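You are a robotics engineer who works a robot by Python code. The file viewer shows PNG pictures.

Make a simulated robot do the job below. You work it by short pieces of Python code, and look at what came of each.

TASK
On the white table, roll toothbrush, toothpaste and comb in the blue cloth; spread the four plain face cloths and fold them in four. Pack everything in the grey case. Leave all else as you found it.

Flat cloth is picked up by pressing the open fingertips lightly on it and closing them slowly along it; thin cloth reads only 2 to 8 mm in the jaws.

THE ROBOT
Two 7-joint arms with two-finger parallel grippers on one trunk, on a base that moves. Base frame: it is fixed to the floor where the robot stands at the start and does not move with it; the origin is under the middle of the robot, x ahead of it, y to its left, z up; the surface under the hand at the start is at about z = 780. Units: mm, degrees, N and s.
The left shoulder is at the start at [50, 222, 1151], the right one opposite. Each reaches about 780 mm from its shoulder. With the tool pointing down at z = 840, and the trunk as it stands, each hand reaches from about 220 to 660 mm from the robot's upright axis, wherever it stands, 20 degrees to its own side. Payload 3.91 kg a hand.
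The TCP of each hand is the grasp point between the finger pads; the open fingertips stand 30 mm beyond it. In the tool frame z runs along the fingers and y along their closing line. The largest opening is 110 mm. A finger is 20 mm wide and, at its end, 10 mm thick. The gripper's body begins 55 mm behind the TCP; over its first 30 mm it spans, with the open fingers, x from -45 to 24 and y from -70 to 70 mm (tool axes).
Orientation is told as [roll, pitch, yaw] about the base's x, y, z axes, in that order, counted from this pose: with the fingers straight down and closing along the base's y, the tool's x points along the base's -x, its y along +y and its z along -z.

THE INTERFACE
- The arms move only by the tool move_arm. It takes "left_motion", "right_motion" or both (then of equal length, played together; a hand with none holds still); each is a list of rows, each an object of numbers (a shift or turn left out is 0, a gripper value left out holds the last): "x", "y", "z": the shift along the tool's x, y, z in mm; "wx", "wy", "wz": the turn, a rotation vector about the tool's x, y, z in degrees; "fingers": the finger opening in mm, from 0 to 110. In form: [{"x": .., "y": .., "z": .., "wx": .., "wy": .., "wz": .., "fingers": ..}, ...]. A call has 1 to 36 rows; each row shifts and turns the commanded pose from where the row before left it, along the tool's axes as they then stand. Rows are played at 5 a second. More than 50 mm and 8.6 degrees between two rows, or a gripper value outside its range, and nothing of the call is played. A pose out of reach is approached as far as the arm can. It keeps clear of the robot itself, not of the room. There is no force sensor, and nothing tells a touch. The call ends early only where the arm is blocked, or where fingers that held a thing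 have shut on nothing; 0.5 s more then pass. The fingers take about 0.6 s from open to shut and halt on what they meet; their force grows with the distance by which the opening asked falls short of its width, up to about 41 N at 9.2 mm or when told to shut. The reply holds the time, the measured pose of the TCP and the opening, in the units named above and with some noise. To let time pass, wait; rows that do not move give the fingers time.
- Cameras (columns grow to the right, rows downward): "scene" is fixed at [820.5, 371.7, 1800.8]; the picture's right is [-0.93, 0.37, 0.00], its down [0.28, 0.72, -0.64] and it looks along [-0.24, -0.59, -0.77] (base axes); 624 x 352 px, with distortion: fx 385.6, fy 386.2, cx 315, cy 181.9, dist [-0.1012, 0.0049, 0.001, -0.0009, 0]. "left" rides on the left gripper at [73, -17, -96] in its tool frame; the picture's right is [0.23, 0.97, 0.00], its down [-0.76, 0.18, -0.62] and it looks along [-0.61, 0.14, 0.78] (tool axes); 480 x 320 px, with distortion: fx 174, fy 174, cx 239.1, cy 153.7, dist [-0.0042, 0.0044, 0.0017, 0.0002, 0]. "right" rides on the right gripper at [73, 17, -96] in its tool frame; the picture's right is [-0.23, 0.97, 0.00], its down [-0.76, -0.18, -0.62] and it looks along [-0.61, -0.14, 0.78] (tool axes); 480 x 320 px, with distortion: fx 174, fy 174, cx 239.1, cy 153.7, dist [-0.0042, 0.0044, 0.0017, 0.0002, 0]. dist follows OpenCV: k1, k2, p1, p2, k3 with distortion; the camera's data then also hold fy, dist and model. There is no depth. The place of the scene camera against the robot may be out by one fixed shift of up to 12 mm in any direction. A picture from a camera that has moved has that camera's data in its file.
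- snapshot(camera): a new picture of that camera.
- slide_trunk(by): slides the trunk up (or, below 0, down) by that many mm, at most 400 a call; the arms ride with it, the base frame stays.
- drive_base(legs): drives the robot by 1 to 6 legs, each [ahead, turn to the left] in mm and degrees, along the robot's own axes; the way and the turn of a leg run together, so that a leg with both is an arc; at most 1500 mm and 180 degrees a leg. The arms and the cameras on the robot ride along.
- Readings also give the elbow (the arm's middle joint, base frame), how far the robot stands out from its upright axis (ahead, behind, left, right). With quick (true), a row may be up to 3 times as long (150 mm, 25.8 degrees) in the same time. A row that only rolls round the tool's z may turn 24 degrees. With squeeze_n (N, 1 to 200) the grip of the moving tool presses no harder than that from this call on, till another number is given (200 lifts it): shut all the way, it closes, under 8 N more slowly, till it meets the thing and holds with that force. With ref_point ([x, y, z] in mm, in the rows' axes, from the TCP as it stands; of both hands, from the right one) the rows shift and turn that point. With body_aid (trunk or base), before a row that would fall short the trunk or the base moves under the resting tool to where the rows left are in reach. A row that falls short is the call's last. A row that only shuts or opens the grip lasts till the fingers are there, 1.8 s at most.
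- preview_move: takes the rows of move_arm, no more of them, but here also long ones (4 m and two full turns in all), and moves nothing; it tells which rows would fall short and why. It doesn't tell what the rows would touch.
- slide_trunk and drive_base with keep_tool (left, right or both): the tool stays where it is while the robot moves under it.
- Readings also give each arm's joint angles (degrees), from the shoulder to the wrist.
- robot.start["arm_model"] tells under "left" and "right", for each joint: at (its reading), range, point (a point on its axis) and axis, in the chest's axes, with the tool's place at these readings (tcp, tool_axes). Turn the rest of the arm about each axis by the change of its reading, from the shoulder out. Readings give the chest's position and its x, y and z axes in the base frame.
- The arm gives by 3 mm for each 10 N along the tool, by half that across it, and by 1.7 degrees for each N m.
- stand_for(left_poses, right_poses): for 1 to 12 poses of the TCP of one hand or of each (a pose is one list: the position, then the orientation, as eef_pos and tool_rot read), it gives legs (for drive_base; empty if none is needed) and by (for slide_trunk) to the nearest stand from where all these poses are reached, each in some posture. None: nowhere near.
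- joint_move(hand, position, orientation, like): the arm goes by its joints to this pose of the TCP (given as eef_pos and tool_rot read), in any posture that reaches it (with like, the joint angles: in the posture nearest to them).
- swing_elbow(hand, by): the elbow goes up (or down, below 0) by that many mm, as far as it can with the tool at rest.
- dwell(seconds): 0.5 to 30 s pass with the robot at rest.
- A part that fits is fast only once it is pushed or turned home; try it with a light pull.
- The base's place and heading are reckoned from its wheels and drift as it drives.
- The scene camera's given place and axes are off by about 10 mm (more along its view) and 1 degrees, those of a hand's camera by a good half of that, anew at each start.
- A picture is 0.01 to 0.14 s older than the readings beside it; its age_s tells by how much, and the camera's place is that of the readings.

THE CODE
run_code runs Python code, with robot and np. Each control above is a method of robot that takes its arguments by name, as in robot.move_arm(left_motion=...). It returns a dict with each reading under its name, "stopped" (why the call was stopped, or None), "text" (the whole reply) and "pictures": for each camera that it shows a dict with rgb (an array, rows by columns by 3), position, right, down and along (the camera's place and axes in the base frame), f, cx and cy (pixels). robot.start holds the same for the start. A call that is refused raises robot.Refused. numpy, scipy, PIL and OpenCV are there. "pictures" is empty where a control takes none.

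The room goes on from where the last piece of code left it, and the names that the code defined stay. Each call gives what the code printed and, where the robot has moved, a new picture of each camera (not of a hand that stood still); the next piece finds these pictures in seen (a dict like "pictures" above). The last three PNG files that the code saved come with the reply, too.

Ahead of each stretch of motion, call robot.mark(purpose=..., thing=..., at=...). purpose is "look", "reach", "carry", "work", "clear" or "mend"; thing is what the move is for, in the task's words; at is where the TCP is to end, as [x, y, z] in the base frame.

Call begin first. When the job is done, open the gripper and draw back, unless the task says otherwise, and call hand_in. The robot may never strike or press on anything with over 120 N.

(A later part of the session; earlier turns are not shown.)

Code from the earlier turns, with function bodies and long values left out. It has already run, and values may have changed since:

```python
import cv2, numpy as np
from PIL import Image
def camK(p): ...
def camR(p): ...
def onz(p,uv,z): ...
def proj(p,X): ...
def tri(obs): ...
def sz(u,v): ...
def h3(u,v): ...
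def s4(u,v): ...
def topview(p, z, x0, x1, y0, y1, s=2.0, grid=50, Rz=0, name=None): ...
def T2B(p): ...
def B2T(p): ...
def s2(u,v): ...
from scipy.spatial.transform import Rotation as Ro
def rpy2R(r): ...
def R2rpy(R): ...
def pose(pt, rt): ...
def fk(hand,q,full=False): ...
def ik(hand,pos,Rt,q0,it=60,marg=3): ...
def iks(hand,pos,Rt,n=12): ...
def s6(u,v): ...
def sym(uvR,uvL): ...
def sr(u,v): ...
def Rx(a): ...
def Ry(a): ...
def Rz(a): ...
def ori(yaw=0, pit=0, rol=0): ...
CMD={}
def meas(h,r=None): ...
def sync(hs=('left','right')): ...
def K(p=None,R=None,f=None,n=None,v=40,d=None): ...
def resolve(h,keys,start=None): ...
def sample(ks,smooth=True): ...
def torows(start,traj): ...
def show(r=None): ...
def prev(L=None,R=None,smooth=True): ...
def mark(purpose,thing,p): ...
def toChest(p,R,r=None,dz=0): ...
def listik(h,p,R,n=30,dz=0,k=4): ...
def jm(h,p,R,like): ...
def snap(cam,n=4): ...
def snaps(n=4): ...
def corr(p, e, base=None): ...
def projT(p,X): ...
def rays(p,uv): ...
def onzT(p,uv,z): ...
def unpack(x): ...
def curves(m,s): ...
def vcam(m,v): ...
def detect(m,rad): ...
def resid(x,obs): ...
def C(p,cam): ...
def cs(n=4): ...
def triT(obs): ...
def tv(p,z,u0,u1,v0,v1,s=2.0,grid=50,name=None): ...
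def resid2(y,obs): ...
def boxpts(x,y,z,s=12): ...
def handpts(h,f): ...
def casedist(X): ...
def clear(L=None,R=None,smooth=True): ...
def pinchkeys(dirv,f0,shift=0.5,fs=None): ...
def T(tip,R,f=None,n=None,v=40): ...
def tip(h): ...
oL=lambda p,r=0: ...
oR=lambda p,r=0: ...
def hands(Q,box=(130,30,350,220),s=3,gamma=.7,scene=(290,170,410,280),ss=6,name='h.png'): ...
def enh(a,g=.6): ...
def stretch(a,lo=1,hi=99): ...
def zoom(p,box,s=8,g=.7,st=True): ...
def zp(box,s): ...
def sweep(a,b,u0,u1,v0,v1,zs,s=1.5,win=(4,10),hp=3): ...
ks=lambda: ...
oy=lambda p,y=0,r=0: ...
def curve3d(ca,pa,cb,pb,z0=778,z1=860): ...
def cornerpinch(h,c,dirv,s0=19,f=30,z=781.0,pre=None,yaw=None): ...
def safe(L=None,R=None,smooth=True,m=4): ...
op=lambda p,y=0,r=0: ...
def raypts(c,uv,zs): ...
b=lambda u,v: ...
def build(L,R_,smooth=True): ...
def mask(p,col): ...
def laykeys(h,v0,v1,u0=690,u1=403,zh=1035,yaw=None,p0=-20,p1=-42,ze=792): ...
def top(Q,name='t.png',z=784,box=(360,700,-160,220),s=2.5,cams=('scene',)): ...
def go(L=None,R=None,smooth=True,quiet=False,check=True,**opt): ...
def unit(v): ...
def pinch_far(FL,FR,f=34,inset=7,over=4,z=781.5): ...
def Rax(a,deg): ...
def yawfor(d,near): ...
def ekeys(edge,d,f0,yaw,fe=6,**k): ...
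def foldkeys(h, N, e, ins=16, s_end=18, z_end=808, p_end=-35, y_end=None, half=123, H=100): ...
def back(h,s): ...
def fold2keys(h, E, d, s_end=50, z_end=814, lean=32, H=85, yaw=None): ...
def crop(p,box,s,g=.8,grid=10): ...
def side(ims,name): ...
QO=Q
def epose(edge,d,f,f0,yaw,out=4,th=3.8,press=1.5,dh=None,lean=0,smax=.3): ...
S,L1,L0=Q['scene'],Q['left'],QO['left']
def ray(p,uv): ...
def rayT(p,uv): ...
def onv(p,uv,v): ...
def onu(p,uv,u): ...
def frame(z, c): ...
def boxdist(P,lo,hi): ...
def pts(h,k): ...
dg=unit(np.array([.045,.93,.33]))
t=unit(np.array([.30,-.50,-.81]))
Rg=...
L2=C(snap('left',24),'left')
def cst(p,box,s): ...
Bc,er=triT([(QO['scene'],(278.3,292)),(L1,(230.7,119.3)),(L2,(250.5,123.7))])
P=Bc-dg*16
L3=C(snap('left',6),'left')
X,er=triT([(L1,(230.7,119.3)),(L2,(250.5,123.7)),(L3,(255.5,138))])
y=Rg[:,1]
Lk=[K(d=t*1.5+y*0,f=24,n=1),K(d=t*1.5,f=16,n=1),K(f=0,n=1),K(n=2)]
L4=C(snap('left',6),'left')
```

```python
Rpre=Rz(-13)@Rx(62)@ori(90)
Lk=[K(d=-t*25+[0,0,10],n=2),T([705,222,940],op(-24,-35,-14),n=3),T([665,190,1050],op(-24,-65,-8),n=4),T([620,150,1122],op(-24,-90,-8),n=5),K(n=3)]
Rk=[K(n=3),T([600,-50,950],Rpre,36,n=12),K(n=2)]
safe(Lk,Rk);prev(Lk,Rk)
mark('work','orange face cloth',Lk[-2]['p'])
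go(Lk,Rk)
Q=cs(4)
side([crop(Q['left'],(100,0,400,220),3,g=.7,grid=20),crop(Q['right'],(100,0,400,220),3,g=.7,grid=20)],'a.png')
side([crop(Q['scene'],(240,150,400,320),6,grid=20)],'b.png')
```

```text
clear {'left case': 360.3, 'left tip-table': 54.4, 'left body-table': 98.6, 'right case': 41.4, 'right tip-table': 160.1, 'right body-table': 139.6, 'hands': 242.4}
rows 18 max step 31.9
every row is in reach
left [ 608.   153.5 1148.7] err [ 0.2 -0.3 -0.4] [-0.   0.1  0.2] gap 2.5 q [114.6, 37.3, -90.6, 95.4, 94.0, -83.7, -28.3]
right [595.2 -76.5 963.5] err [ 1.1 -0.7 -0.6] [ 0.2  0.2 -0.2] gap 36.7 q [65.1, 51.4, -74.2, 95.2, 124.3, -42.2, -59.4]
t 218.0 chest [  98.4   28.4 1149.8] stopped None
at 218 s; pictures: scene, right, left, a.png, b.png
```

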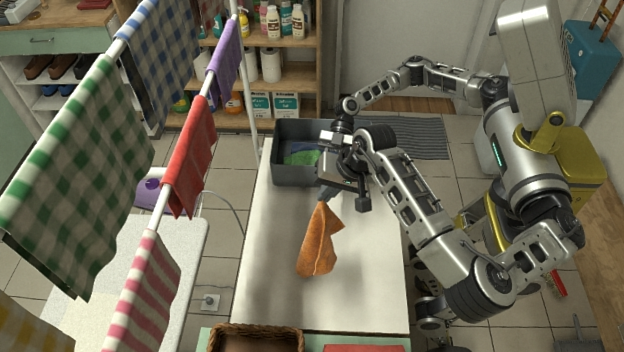

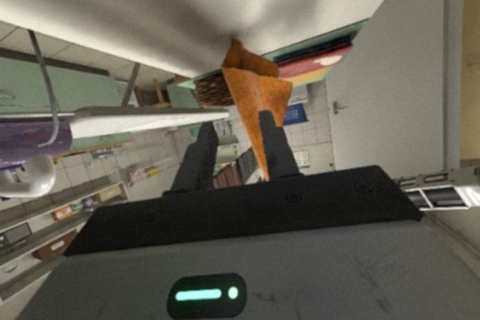

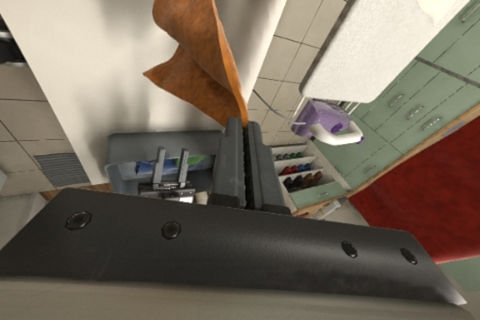

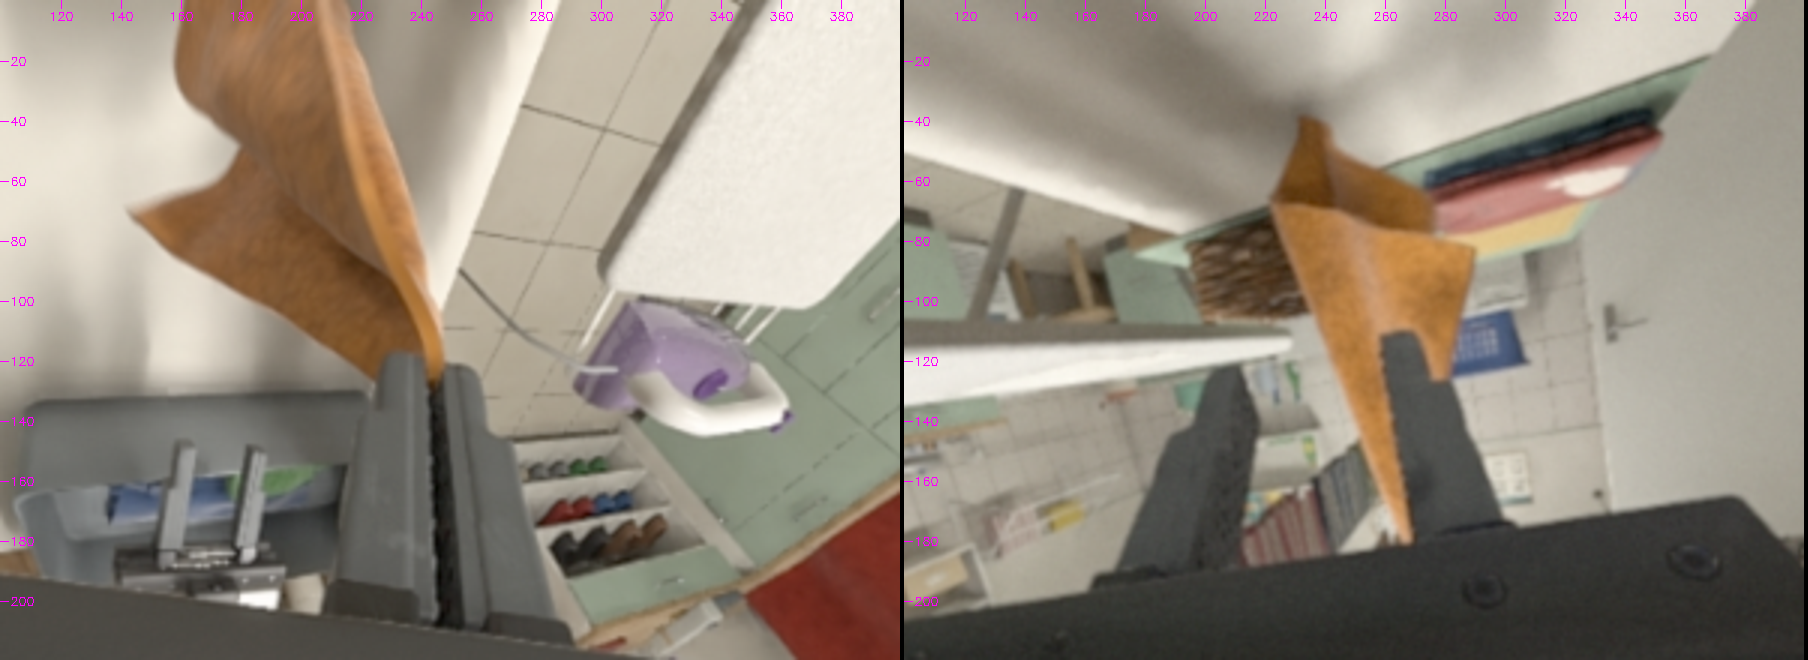

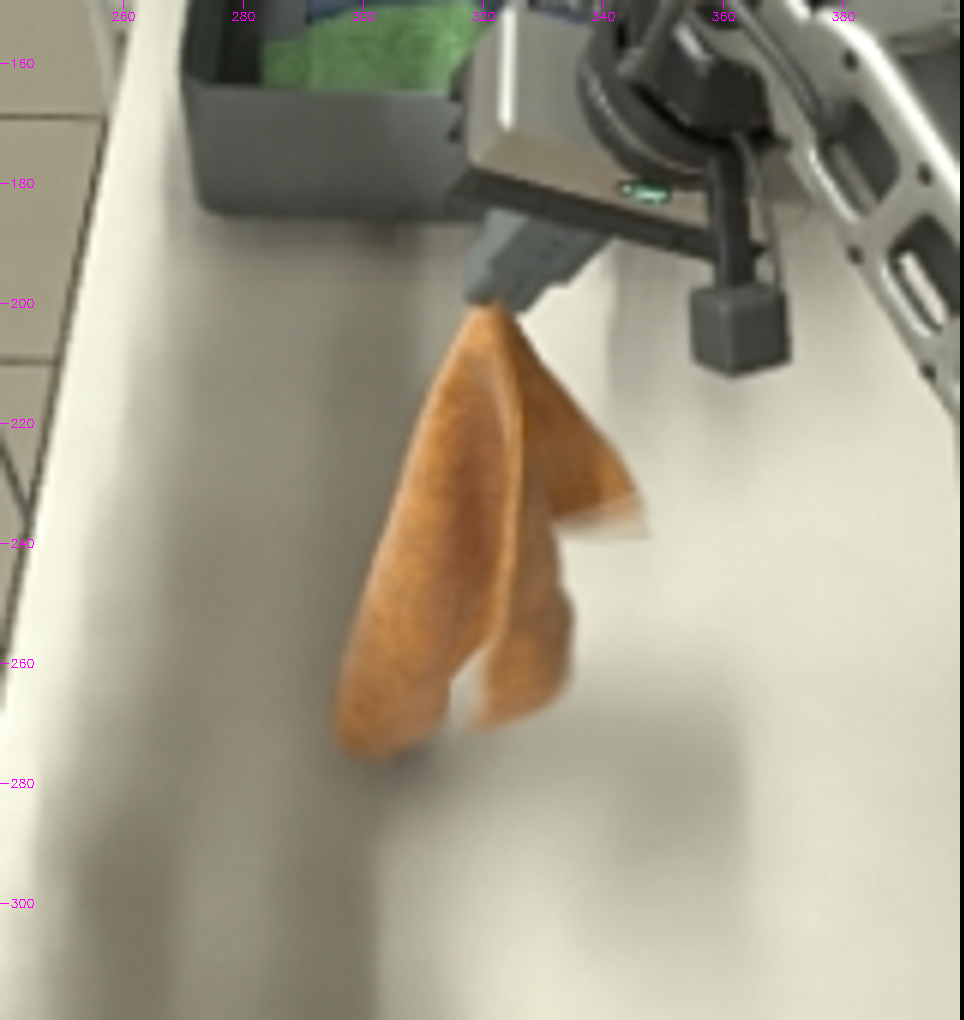

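```python
Q=cs(4)
side([crop(Q['left'],(110,0,270,140),6,g=.7),crop(Q['right'],(200,20,320,160),6,g=.7)],'a.png')
side([crop(Q['scene'],(280,180,380,290),8)],'b.png')
```

```text
at 222 s; pictures: a.png, b.png
```

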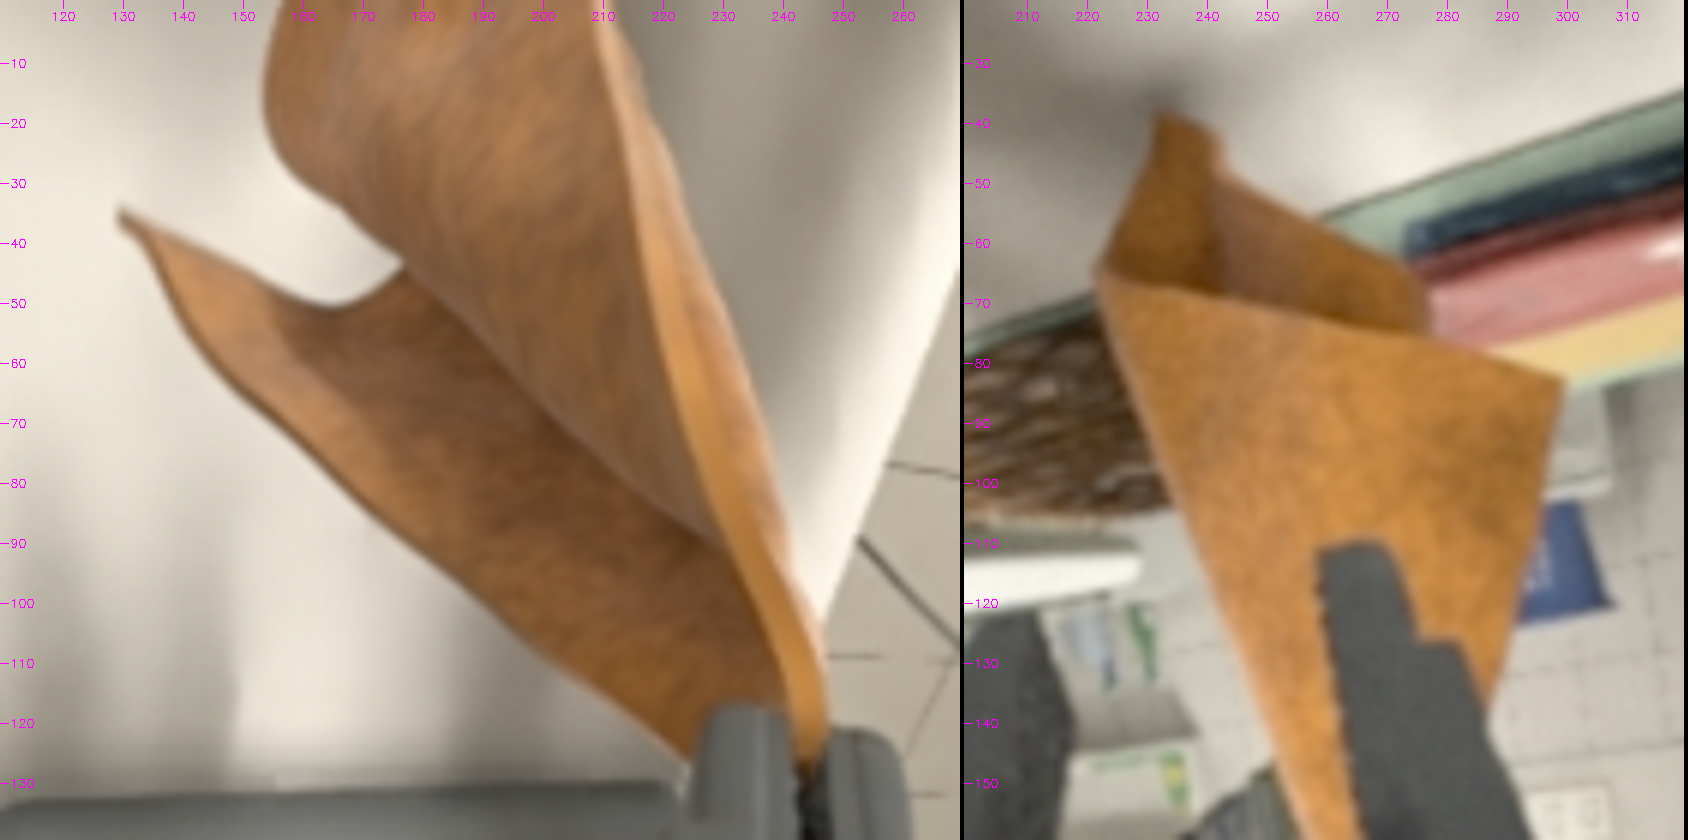

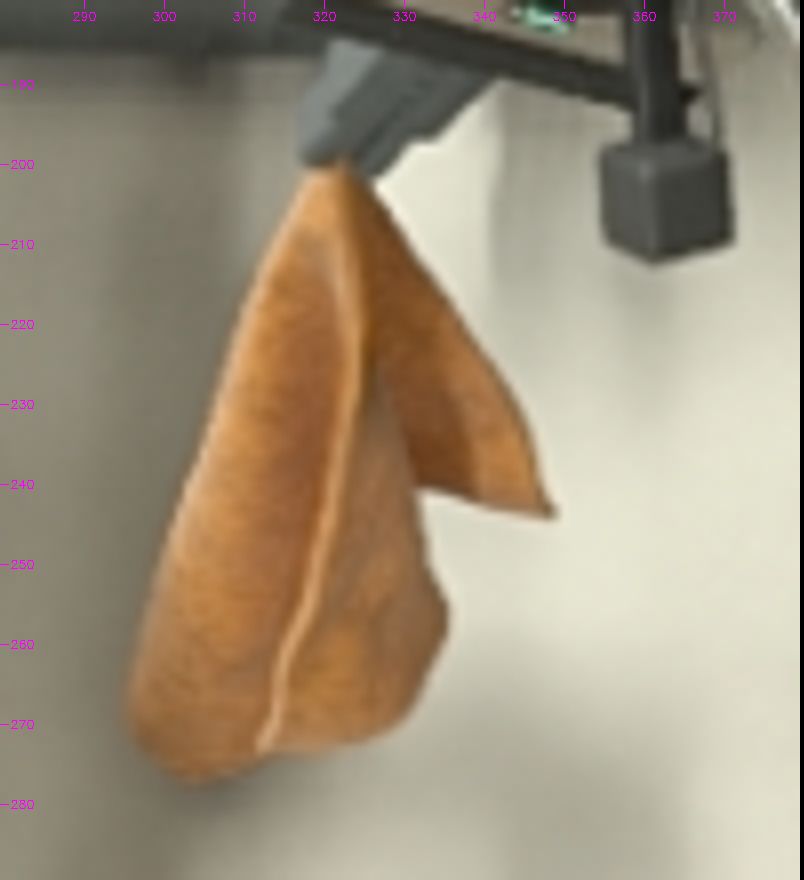

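```python
W,er=triT([(Q['left'],(129,34)),(Q['right'],(299,82.5)),(Q['scene'],(348.5,244))]);print(W,er,np.linalg.norm(W-tip('left')))
def c3(pa,A,pb,Bl):
    # points A in camera pa matched to the polyline Bl in camera pb
    Bl=np.array(Bl,float);tt=np.linspace(0,1,20)[:,None];D=np.vstack([Bl[i]*(1-tt)+Bl[i+1]*tt for i in range(len(Bl)-1)])
    o2,d2=rays(pb,D);d2=d2/np.linalg.norm(d2,axis=1)[:,None];out=[]
    for uv in A:
        o,d=rayT(pa,uv);nn=np.cross(d,d2);nn/=np.linalg.norm(nn,axis=1)[:,None];i=np.abs(nn@(o2-o)).argmin()
        X,er=triT([(pa,uv),(pb,D[i])]);out.append(X);print(uv,X,er)
    return np.array(out)
print('upper edge');E1=c3(Q['right'],[(297,95),(294,110),(290,125)],Q['left'],[(129,34),(136,44),(141,56),(150,67),(170,84),(200,107),(224,126)])
print('lower edge');E2=c3(Q['right'],[(290,80),(280,77.5),(265,74.5),(250,71.5)],Q['left'],[(129,34),(140,39),(150,45),(158,49.5),(165,50.5),(172,48),(177,43)])
```

```text
[546.3 132.3 902.2] [0.9, 0.6, 0.5] 232.50165590808163
upper edge
(297, 95) [552.6 127.7 921.4] [0.0, 0.0]
(294, 110) [560.4 118.  944.4] [0.0, 0.0]
(290, 125) [570.3 116.2 967.3] [0.1, 0.1]
lower edge
(290, 80) [559.9 125.2 895.8] [0.1, 0.1]
(280, 77.5) [574.2 116.6 889.2] [0.1, 0.1]
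(265, 74.5) [596.  111.5 879.3] [0.0, 0.0]
(250, 71.5) [617.5 119.1 865.2] [3.8, 3.8]
at 222 s; pictures: none, as the robot has not moved
```

```python
RL=Rz(95)@op(-16,-90,-12)
Lk=[T([600,165,1124],RL,n=12),K(d=[0,0,-10],n=2),K(n=3)]
safe(Lk,None);prev(Lk,None)
mark('work','orange face cloth',Lk[0]['p'])
go(Lk,None)
import time
time.sleep(2)
Q=cs(4)
side([crop(Q['left'],(100,0,340,160),4,g=.7),crop(Q['right'],(180,20,320,160),5,g=.7)],'a.png')
side([crop(Q['scene'],(280,180,380,290),8)],'b.png')
```

```text
clear {'left case': 369.6, 'left tip-table': 328.8, 'left body-table': 393.3, 'hands': 231.9}
rows 17 max step 5.0
every row is in reach
left [ 595.1  156.6 1142.4] err [0.4 0.4 0.2] [-0.   0.2 -0.1] gap 2.5 q [122.4, 20.6, -104.9, 81.3, 102.2, -101.2, 62.2]
right [595.1 -76.8 963.3] err [ 1.  -1.  -0.8] [ 0.2  0.2 -0.2] gap 36.7 q [65.1, 51.4, -74.2, 95.2, 124.2, -42.2, -59.3]
t 226.5 chest [  98.5   28.3 1150.2] stopped None
at 229 s; pictures: scene, left, a.png, b.png
```

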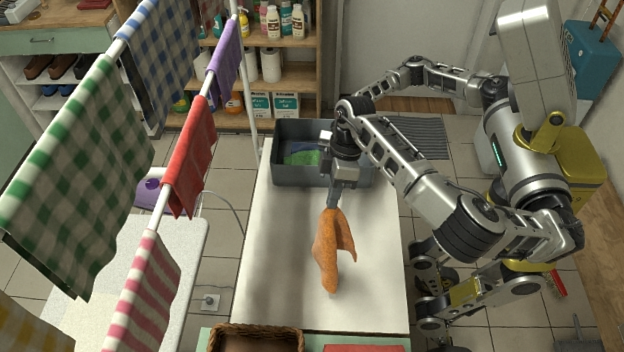

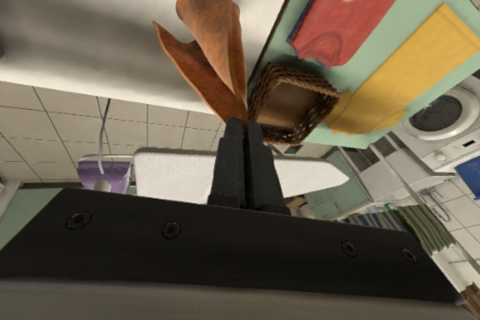

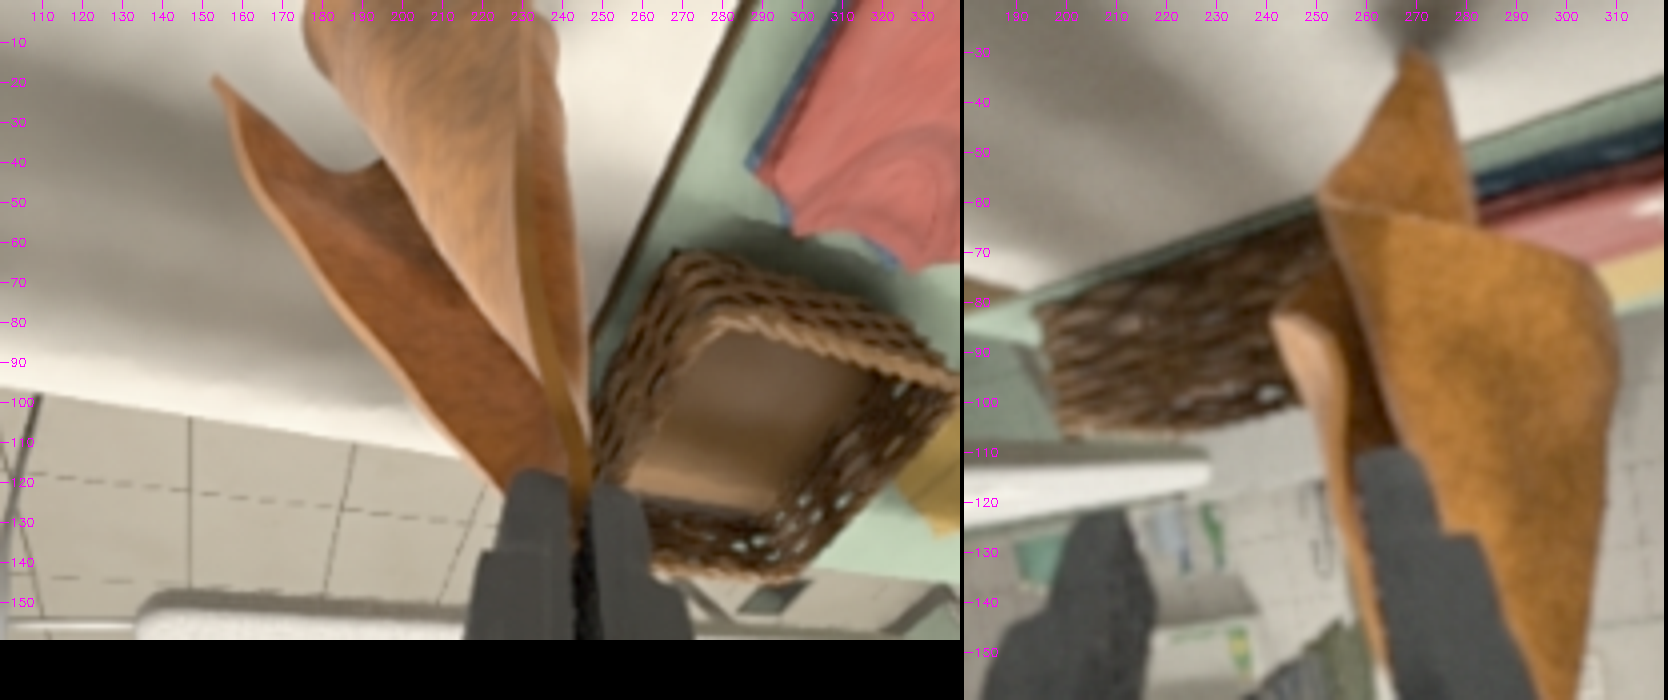

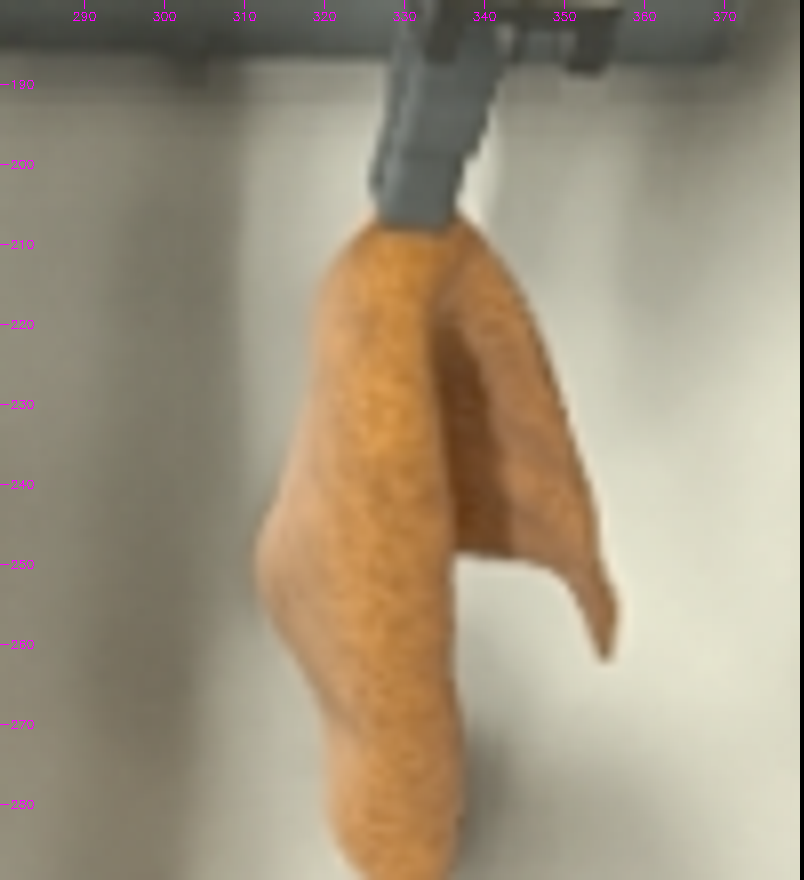

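```python
o,d=rayT(Q['left'],(153,18))
Pz=np.array([o+d*(z-o[2])/d[2] for z in range(870,921,10)])
print(np.c_[Pz.round(0),projT(Q['right'],Pz).round(1),np.linalg.norm(Pz-tip('left'),axis=1).round()])
a=crop(Q['right'],(225,65,275,135),14,g=.7,grid=5)
side([a,crop(Q['left'],(140,5,210,75),14,g=.7,grid=5)],'a.png')
```

```text
[[622.   90.  870.  244.9  70.8 256. ]
 [619.   91.  880.  248.2  76.9 246. ]
 [616.   92.  890.  251.4  83.  236. ]
 [613.   92.  900.  254.7  89.  226. ]
 [610.   93.  910.  257.9  95.  217. ]
 [606.   93.  920.  261.  101.  207. ]]
at 229 s; pictures: a.png
```

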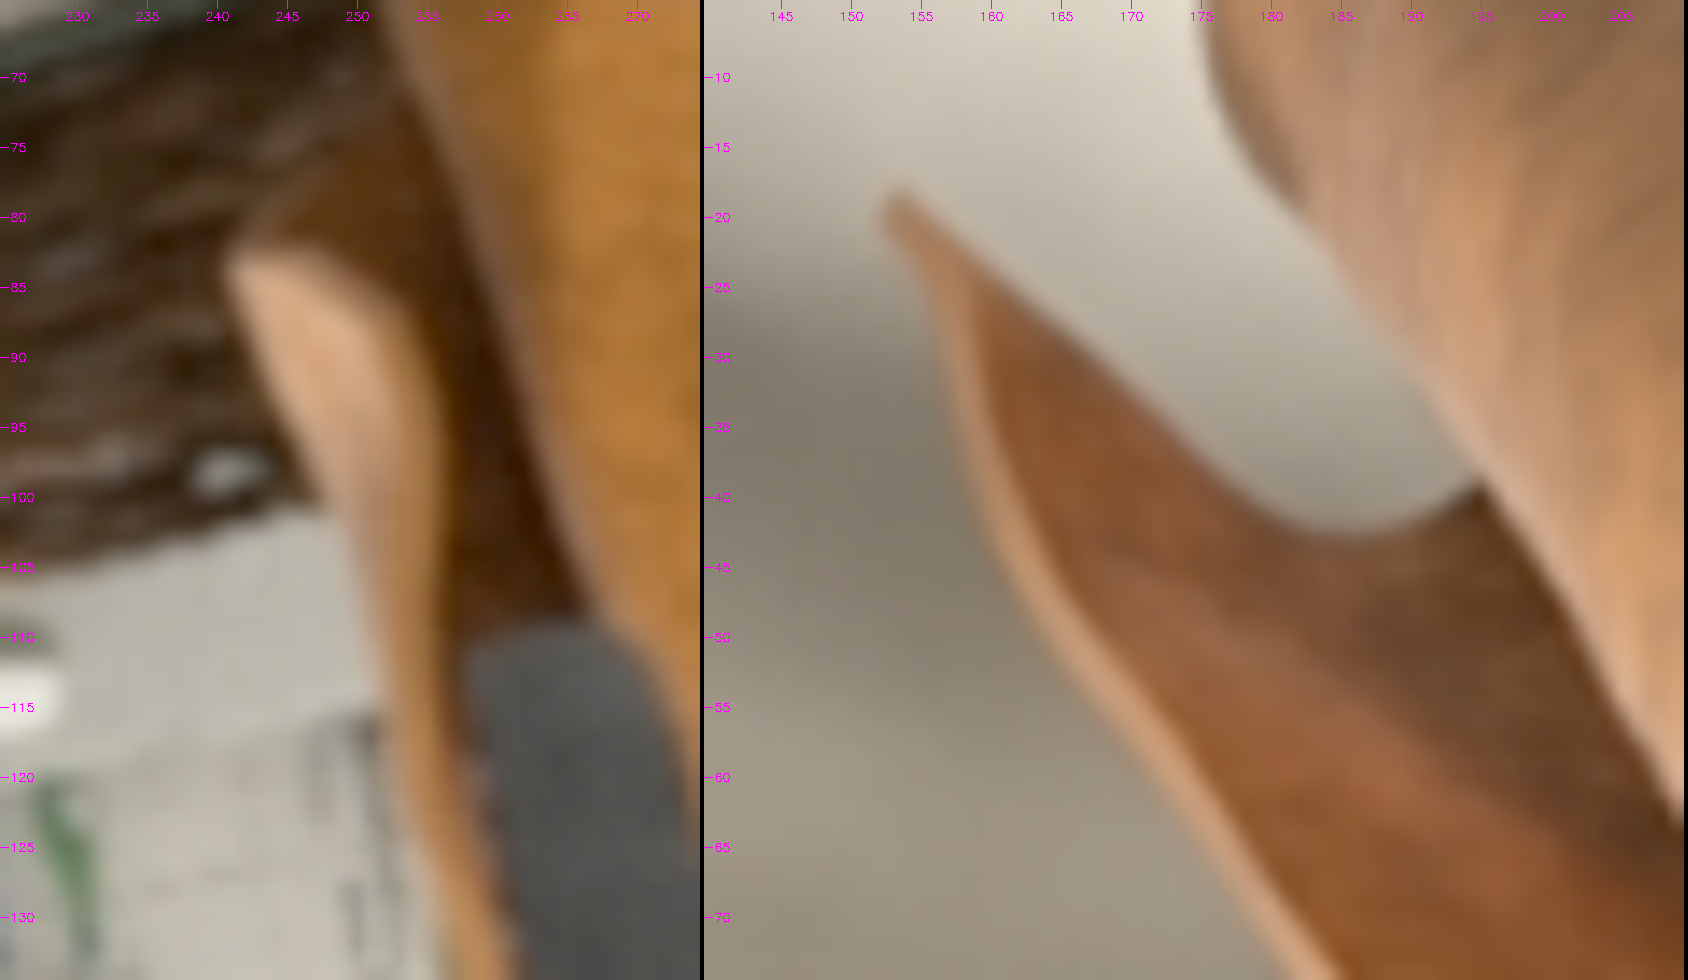

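```python
W,er=triT([(Q['left'],(153,18.5)),(Q['right'],(253,86))]);print(W,er)
E1=c3(Q['left'],[(156.5,29),(159,40),(164,50)],Q['right'],[(253,86),(255,93),(255,105),(255,115),(257,130),(262,150)])
E2=c3(Q['left'],[(162,25),(170,32),(178,40)],Q['right'],[(253,86),(247,83.5),(242,82.5)])
a_up=unit(E1[1]-W);a_lo=unit(E2[1]-W);print(a_up,a_lo,np.cross(a_up,a_lo))
```

```text
[614.6  91.8 895. ] [0.2, 0.2]
(156.5, 29) [617.4  97.3 919.7] [0.1, 0.1]
(159, 40) [622.3 101.1 939.2] [0.1, 0.1]
(164, 50) [624.8 107.6 958. ] [0.1, 0.1]
(162, 25) [620.7 103.2 890.2] [0.1, 0.1]
(170, 32) [628.2 114.5 884.9] [0.1, 0.1]
(178, 40) [638.  127.2 879.1] [0.1, 0.1]
[0.16805098 0.20297067 0.9646563 ] [ 0.48015487  0.80143497 -0.3565856 ] [-0.84548571  0.52310898  0.03722458]
at 229 s; pictures: none, as the robot has not moved
```

```python
sync(('right',))
Rw=Rz(-29)@Rx(68)@ori(90);zt=Rw[:,2];print(zt)
Pw=W+a_lo*20+a_up*9
Rk=[T(Pw-zt*85,Rw,28,n=4),T(Pw-zt*36,Rw,28,n=3)]
safe(None,Rk);prev(None,Rk)
mark('reach','orange face cloth',T(Pw,Rw)['p'])
go(None,Rk)
Q=cs(3)
side([crop(Q['left'],(110,0,250,100),7,g=.7),crop(Q['right'],(170,30,320,170),5,g=.7)],'a.png')
```

```text
[ 0.44950765  0.81093327 -0.37460659]
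clear {'right case': 19.6, 'right tip-table': 120.8, 'right body-table': 84.7, 'hands': 174.1}
rows 7 max step 30.2
every row is in reach
left [ 595.2  156.6 1142.4] err [0.5 0.4 0.2] [-0.   0.2 -0.1] gap 2.5 q [122.5, 20.6, -104.8, 81.3, 102.2, -101.2, 62.2]
right [596.1  56.5 920.8] err [ 0.1  0.4 -0.5] [0.  0.1 0.1] gap 27.7 q [62.7, 34.6, -85.0, 99.6, 52.5, -15.7, 14.6]
t 231.6 chest [  98.6   28.4 1150. ] stopped None
at 232 s; pictures: scene, right, a.png
```

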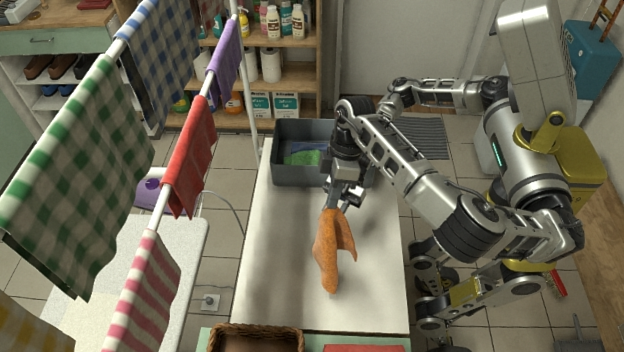

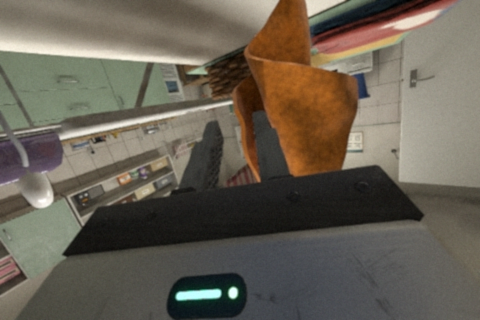

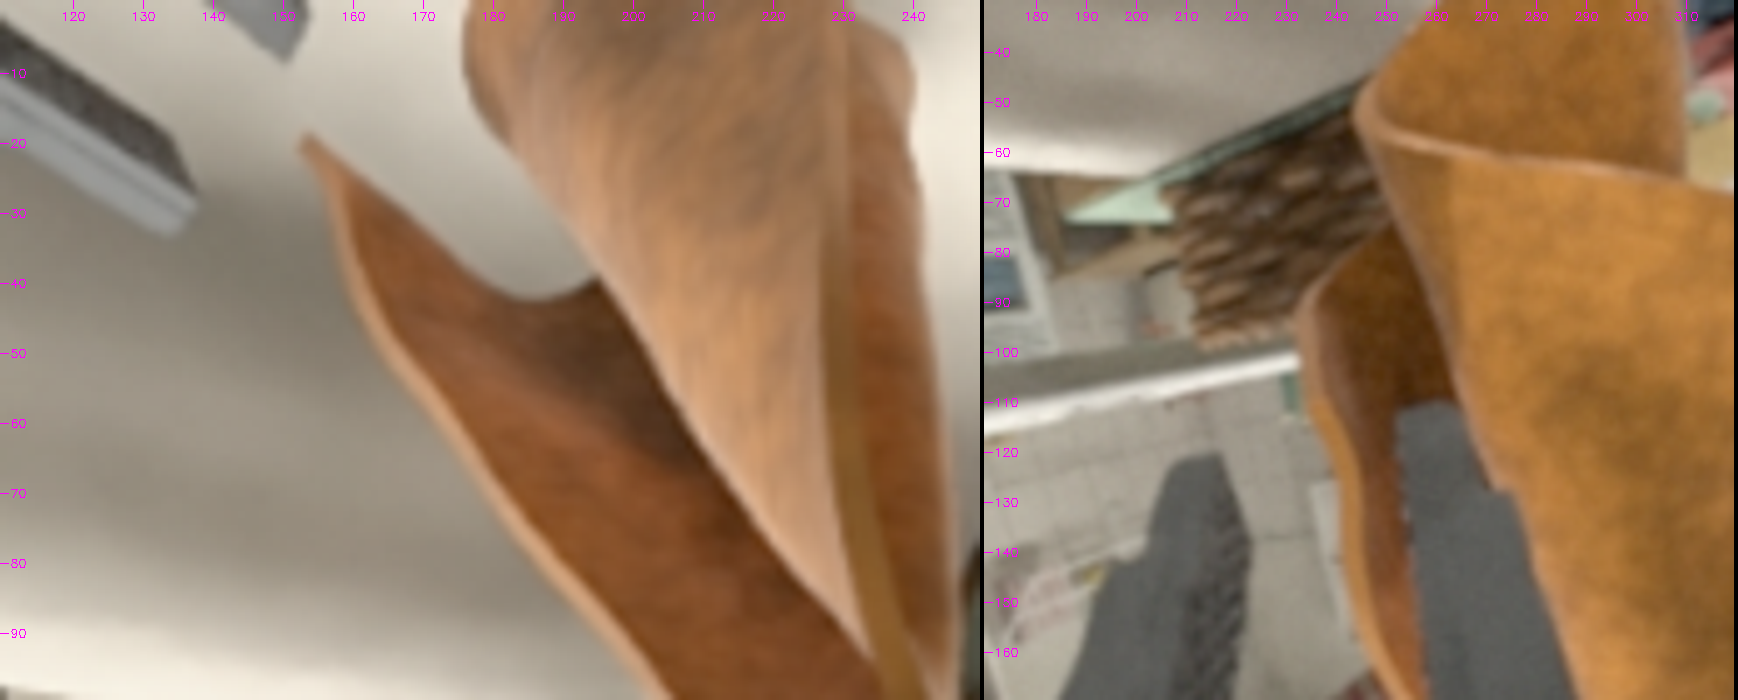

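```python
Rk=[T(Pw,Rw,26,n=4),K(f=14,n=1),K(f=0,n=1),K(n=2)]
go(None,Rk,smooth=False)
Q=cs(3)
side([crop(Q['left'],(110,0,250,100),7,g=.7),crop(Q['right'],(170,30,320,170),5,g=.7)],'a.png')
```

```text
left [ 595.1  156.6 1142.4] err [0.4 0.4 0.2] [-0.   0.2 -0.1] gap 2.5 q [122.5, 20.6, -104.8, 81.3, 102.2, -101.2, 62.2]
right [611.6  85.6 908. ] err [-0.6  0.2  0.2] [-0.1  0.   0.1] gap 2.9 q [62.7, 27.9, -85.8, 92.2, 52.7, -14.8, 13.7]
t 234.6 chest [  98.5   28.3 1150. ] stopped None
at 235 s; pictures: scene, right, a.png
```

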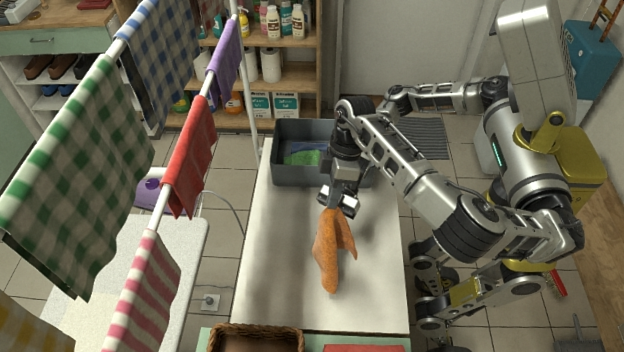

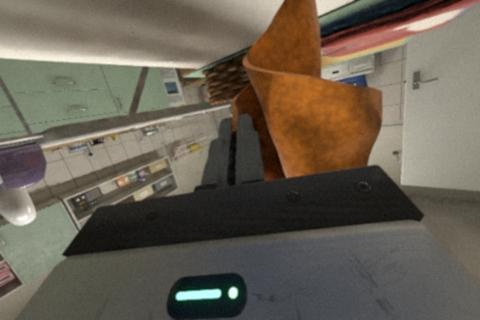

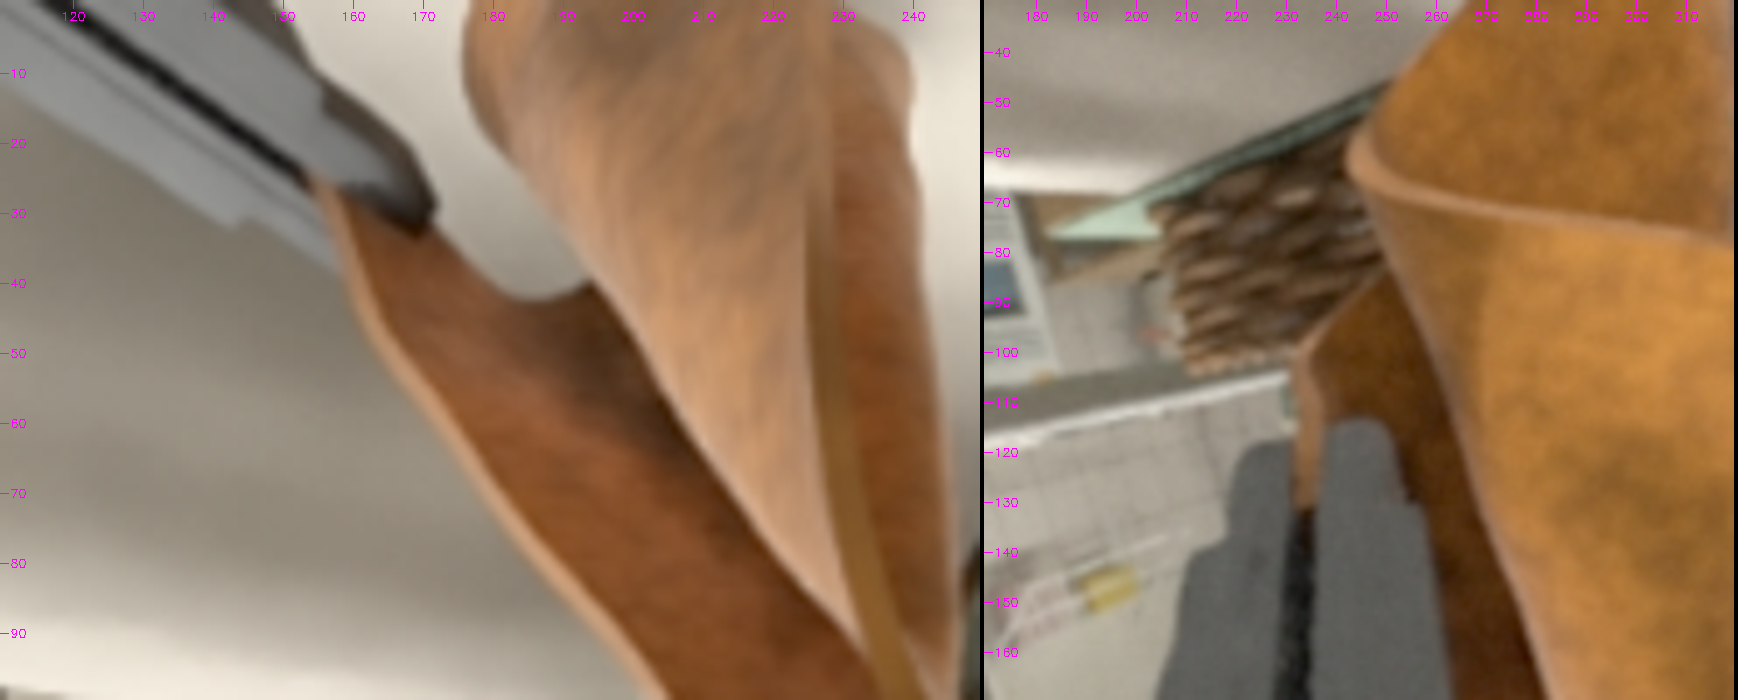

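```python
def slerpR(Ra,Rb,a): return Ro.from_rotvec(Ro.from_matrix(Rb@Ra.T).as_rotvec()*a).as_matrix()@Ra
def pairkeys(m1,rel1,RL1,RR1,steps=((.25,.35,3),(.5,.7,3),(.75,.92,3),(1,1,3)),dz=0):
    tl,tr_=tip('left'),tip('right');m0=(tl+tr_)/2;r0=tl-tr_;rel1=np.array(rel1,float);m1=np.array(m1,float)
    ax=np.cross(r0,rel1);an=np.degrees(np.arccos(np.clip(unit(r0)@unit(rel1),-1,1)));Lk=[];Rk=[]
    for a,b,nn in steps:
        ln=np.linalg.norm(r0)+(np.linalg.norm(rel1)-np.linalg.norm(r0))*a-8*np.sin(np.pi*a)
        r=(Rax(ax,an*a)@unit(r0) if an>.5 else unit(r0))*ln;m=m0+(m1-m0)*a;m[2]=m0[2]+(m1[2]-m0[2])*b+dz*np.sin(np.pi*a)
        Lk.append(T(m+r/2,slerpR(CMD['left'][1],RL1,a),n=nn));Rk.append(T(m-r/2,slerpR(CMD['right'][1],RR1,a),n=nn))
    return Lk,Rk
Lk,Rk=pairkeys([700,83,1050],[0,218,0],op(-20,-90,-12),op(-20,90),dz=22)
for a,b in zip(Lk,Rk): print((a['p']+a['R'][:,2]*30).round(),(b['p']+b['R'][:,2]*30).round())
safe(Lk,Rk);prev(Lk,Rk)
mark('work','orange face cloth',Lk[-1]['p'])
go(Lk+[K(n=2)],Rk+[K(n=2)])
Q=cs(3)
side([crop(Q['left'],(100,0,400,220),3,g=.7,grid=20),crop(Q['right'],(100,0,400,220),3,g=.7,grid=20)],'a.png')
side([crop(Q['scene'],(240,130,400,320),5,grid=20)],'b.png')
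```

```text
[ 624.  183. 1127.] [645.  64. 946.]
[ 649.  195. 1124.] [664.  26. 993.]
[ 674.  198. 1097.] [ 682.   -5. 1027.]
[ 700.  192. 1050.] [ 700.  -26. 1050.]
clear {'left case': 369.5, 'left tip-table': 264.1, 'left body-table': 324.1, 'right case': 81.1, 'right tip-table': 123.7, 'right body-table': 98.9, 'hands': 143.6}
rows 12 max step 25.3
every row is in reach
left [ 690.7  198.1 1077.3] err [ 0.9  0.3 -0.3] [-0.2  0.1 -0.2] gap 2.5 q [105.7, 35.9, -96.0, 75.7, 97.5, -73.4, -47.4]
right [ 689.   -25.7 1078.3] err [-0.7  0.3  0.1] [ 0.   0.1 -0.2] gap 2.9 q [109.2, 11.3, -101.9, 64.1, 94.7, -78.8, -37.8]
t 237.6 chest [  98.5   28.1 1150.2] stopped None
at 238 s; pictures: scene, right, left, a.png, b.png
```

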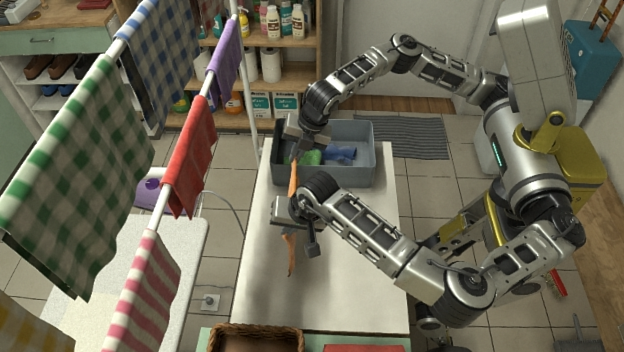

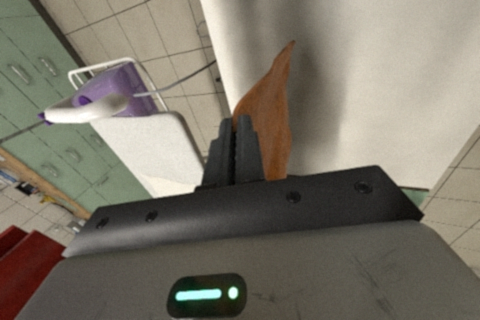

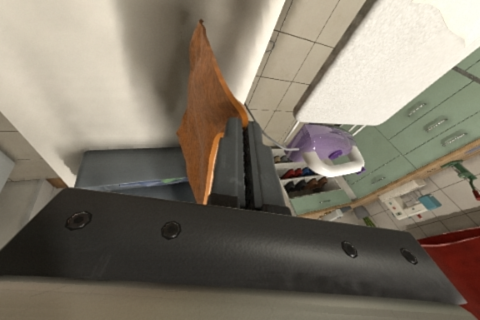

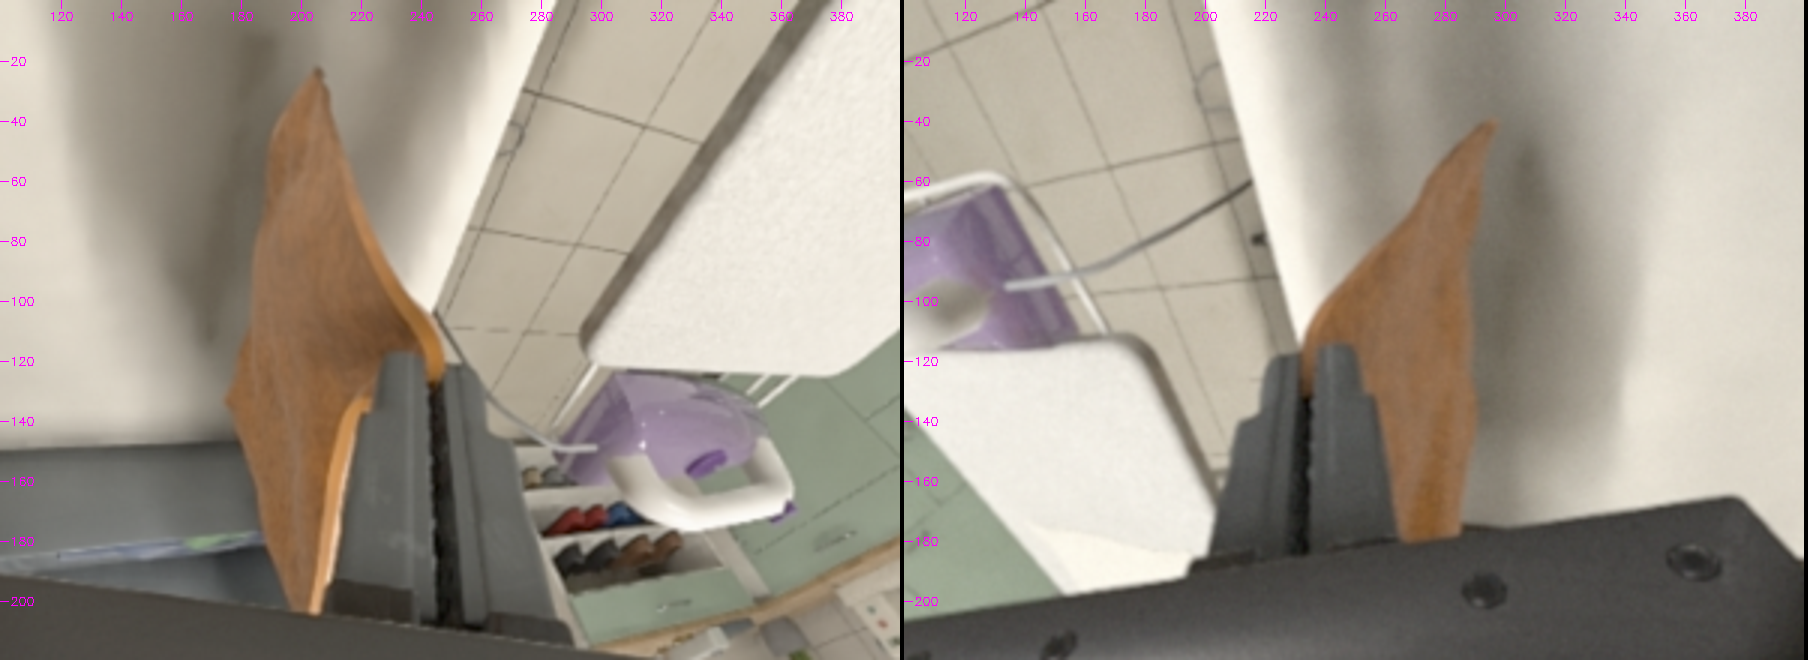

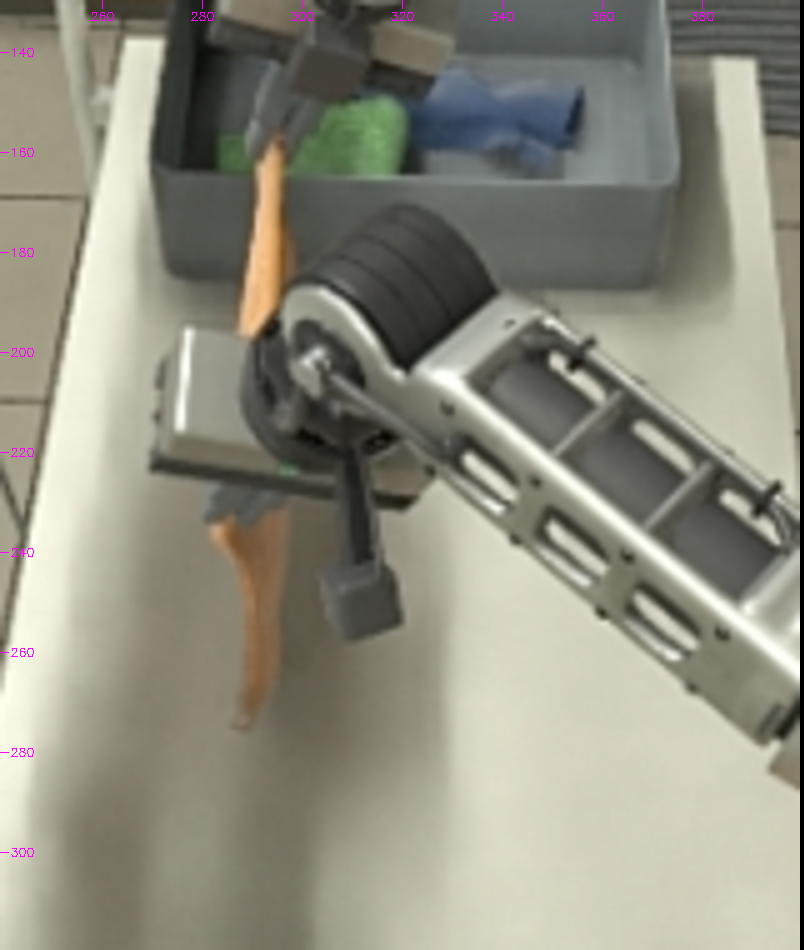

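```python
QR2=Q
def lay2(u1=442,ze=797,p1=-40,vL=None,vR=None,rl=-10,rr=0):
    out={}
    for h,y,r,v1 in(('left',-90,rl,vL),('right',90,rr,vR)):
        t0=tip(h);D=t0[0]-u1;H=t0[2]-ze;v1=t0[1] if v1 is None else v1;R1=op(p1,y,r)
        out[h]=[T([t0[0]-D*a,t0[1]+(v1-t0[1])*a,t0[2]-H*b],slerpR(CMD[h][1],R1,a),n=nn) for a,b,nn in ((.03,.14,2),(.13,.27,2),(.36,.50,3),(.62,.76,3),(.85,.94,3),(1,1,3))]
    return out['left'],out['right']
Lk,Rk=lay2()
safe(Lk,Rk);prev(Lk,Rk)
mark('work','orange face cloth',Lk[-1]['p'])
go(Lk,Rk)
Q=cs(3)
top(Q,'t.png',z=784,box=(380,720,-80,250),s=1.6,cams=('scene','left','right'))
```

```text
clear {'left case': 311.9, 'left tip-table': 8.0, 'left body-table': 58.8, 'right case': 54.0, 'right tip-table': 9.6, 'right body-table': 63.7, 'hands': 137.9}
rows 16 max step 33.5
every row is in reach
left [422.  196.6 820.9] err [-0.7  0.6  1.3] [ 0.1 -0.  -0.4] gap 2.5 q [65.7, 57.7, -119.0, 139.5, -1.9, -71.2, 22.0]
right [423.  -25.3 819.7] err [ 0.3  0.7 -0.3] [0.4 0.  0.1] gap 2.9 q [83.7, 11.1, -130.0, 127.9, 25.7, -89.6, 44.5]
t 244.5 chest [  98.6   28.4 1150.1] stopped None
at 244 s; pictures: scene, right, left, t.png
```

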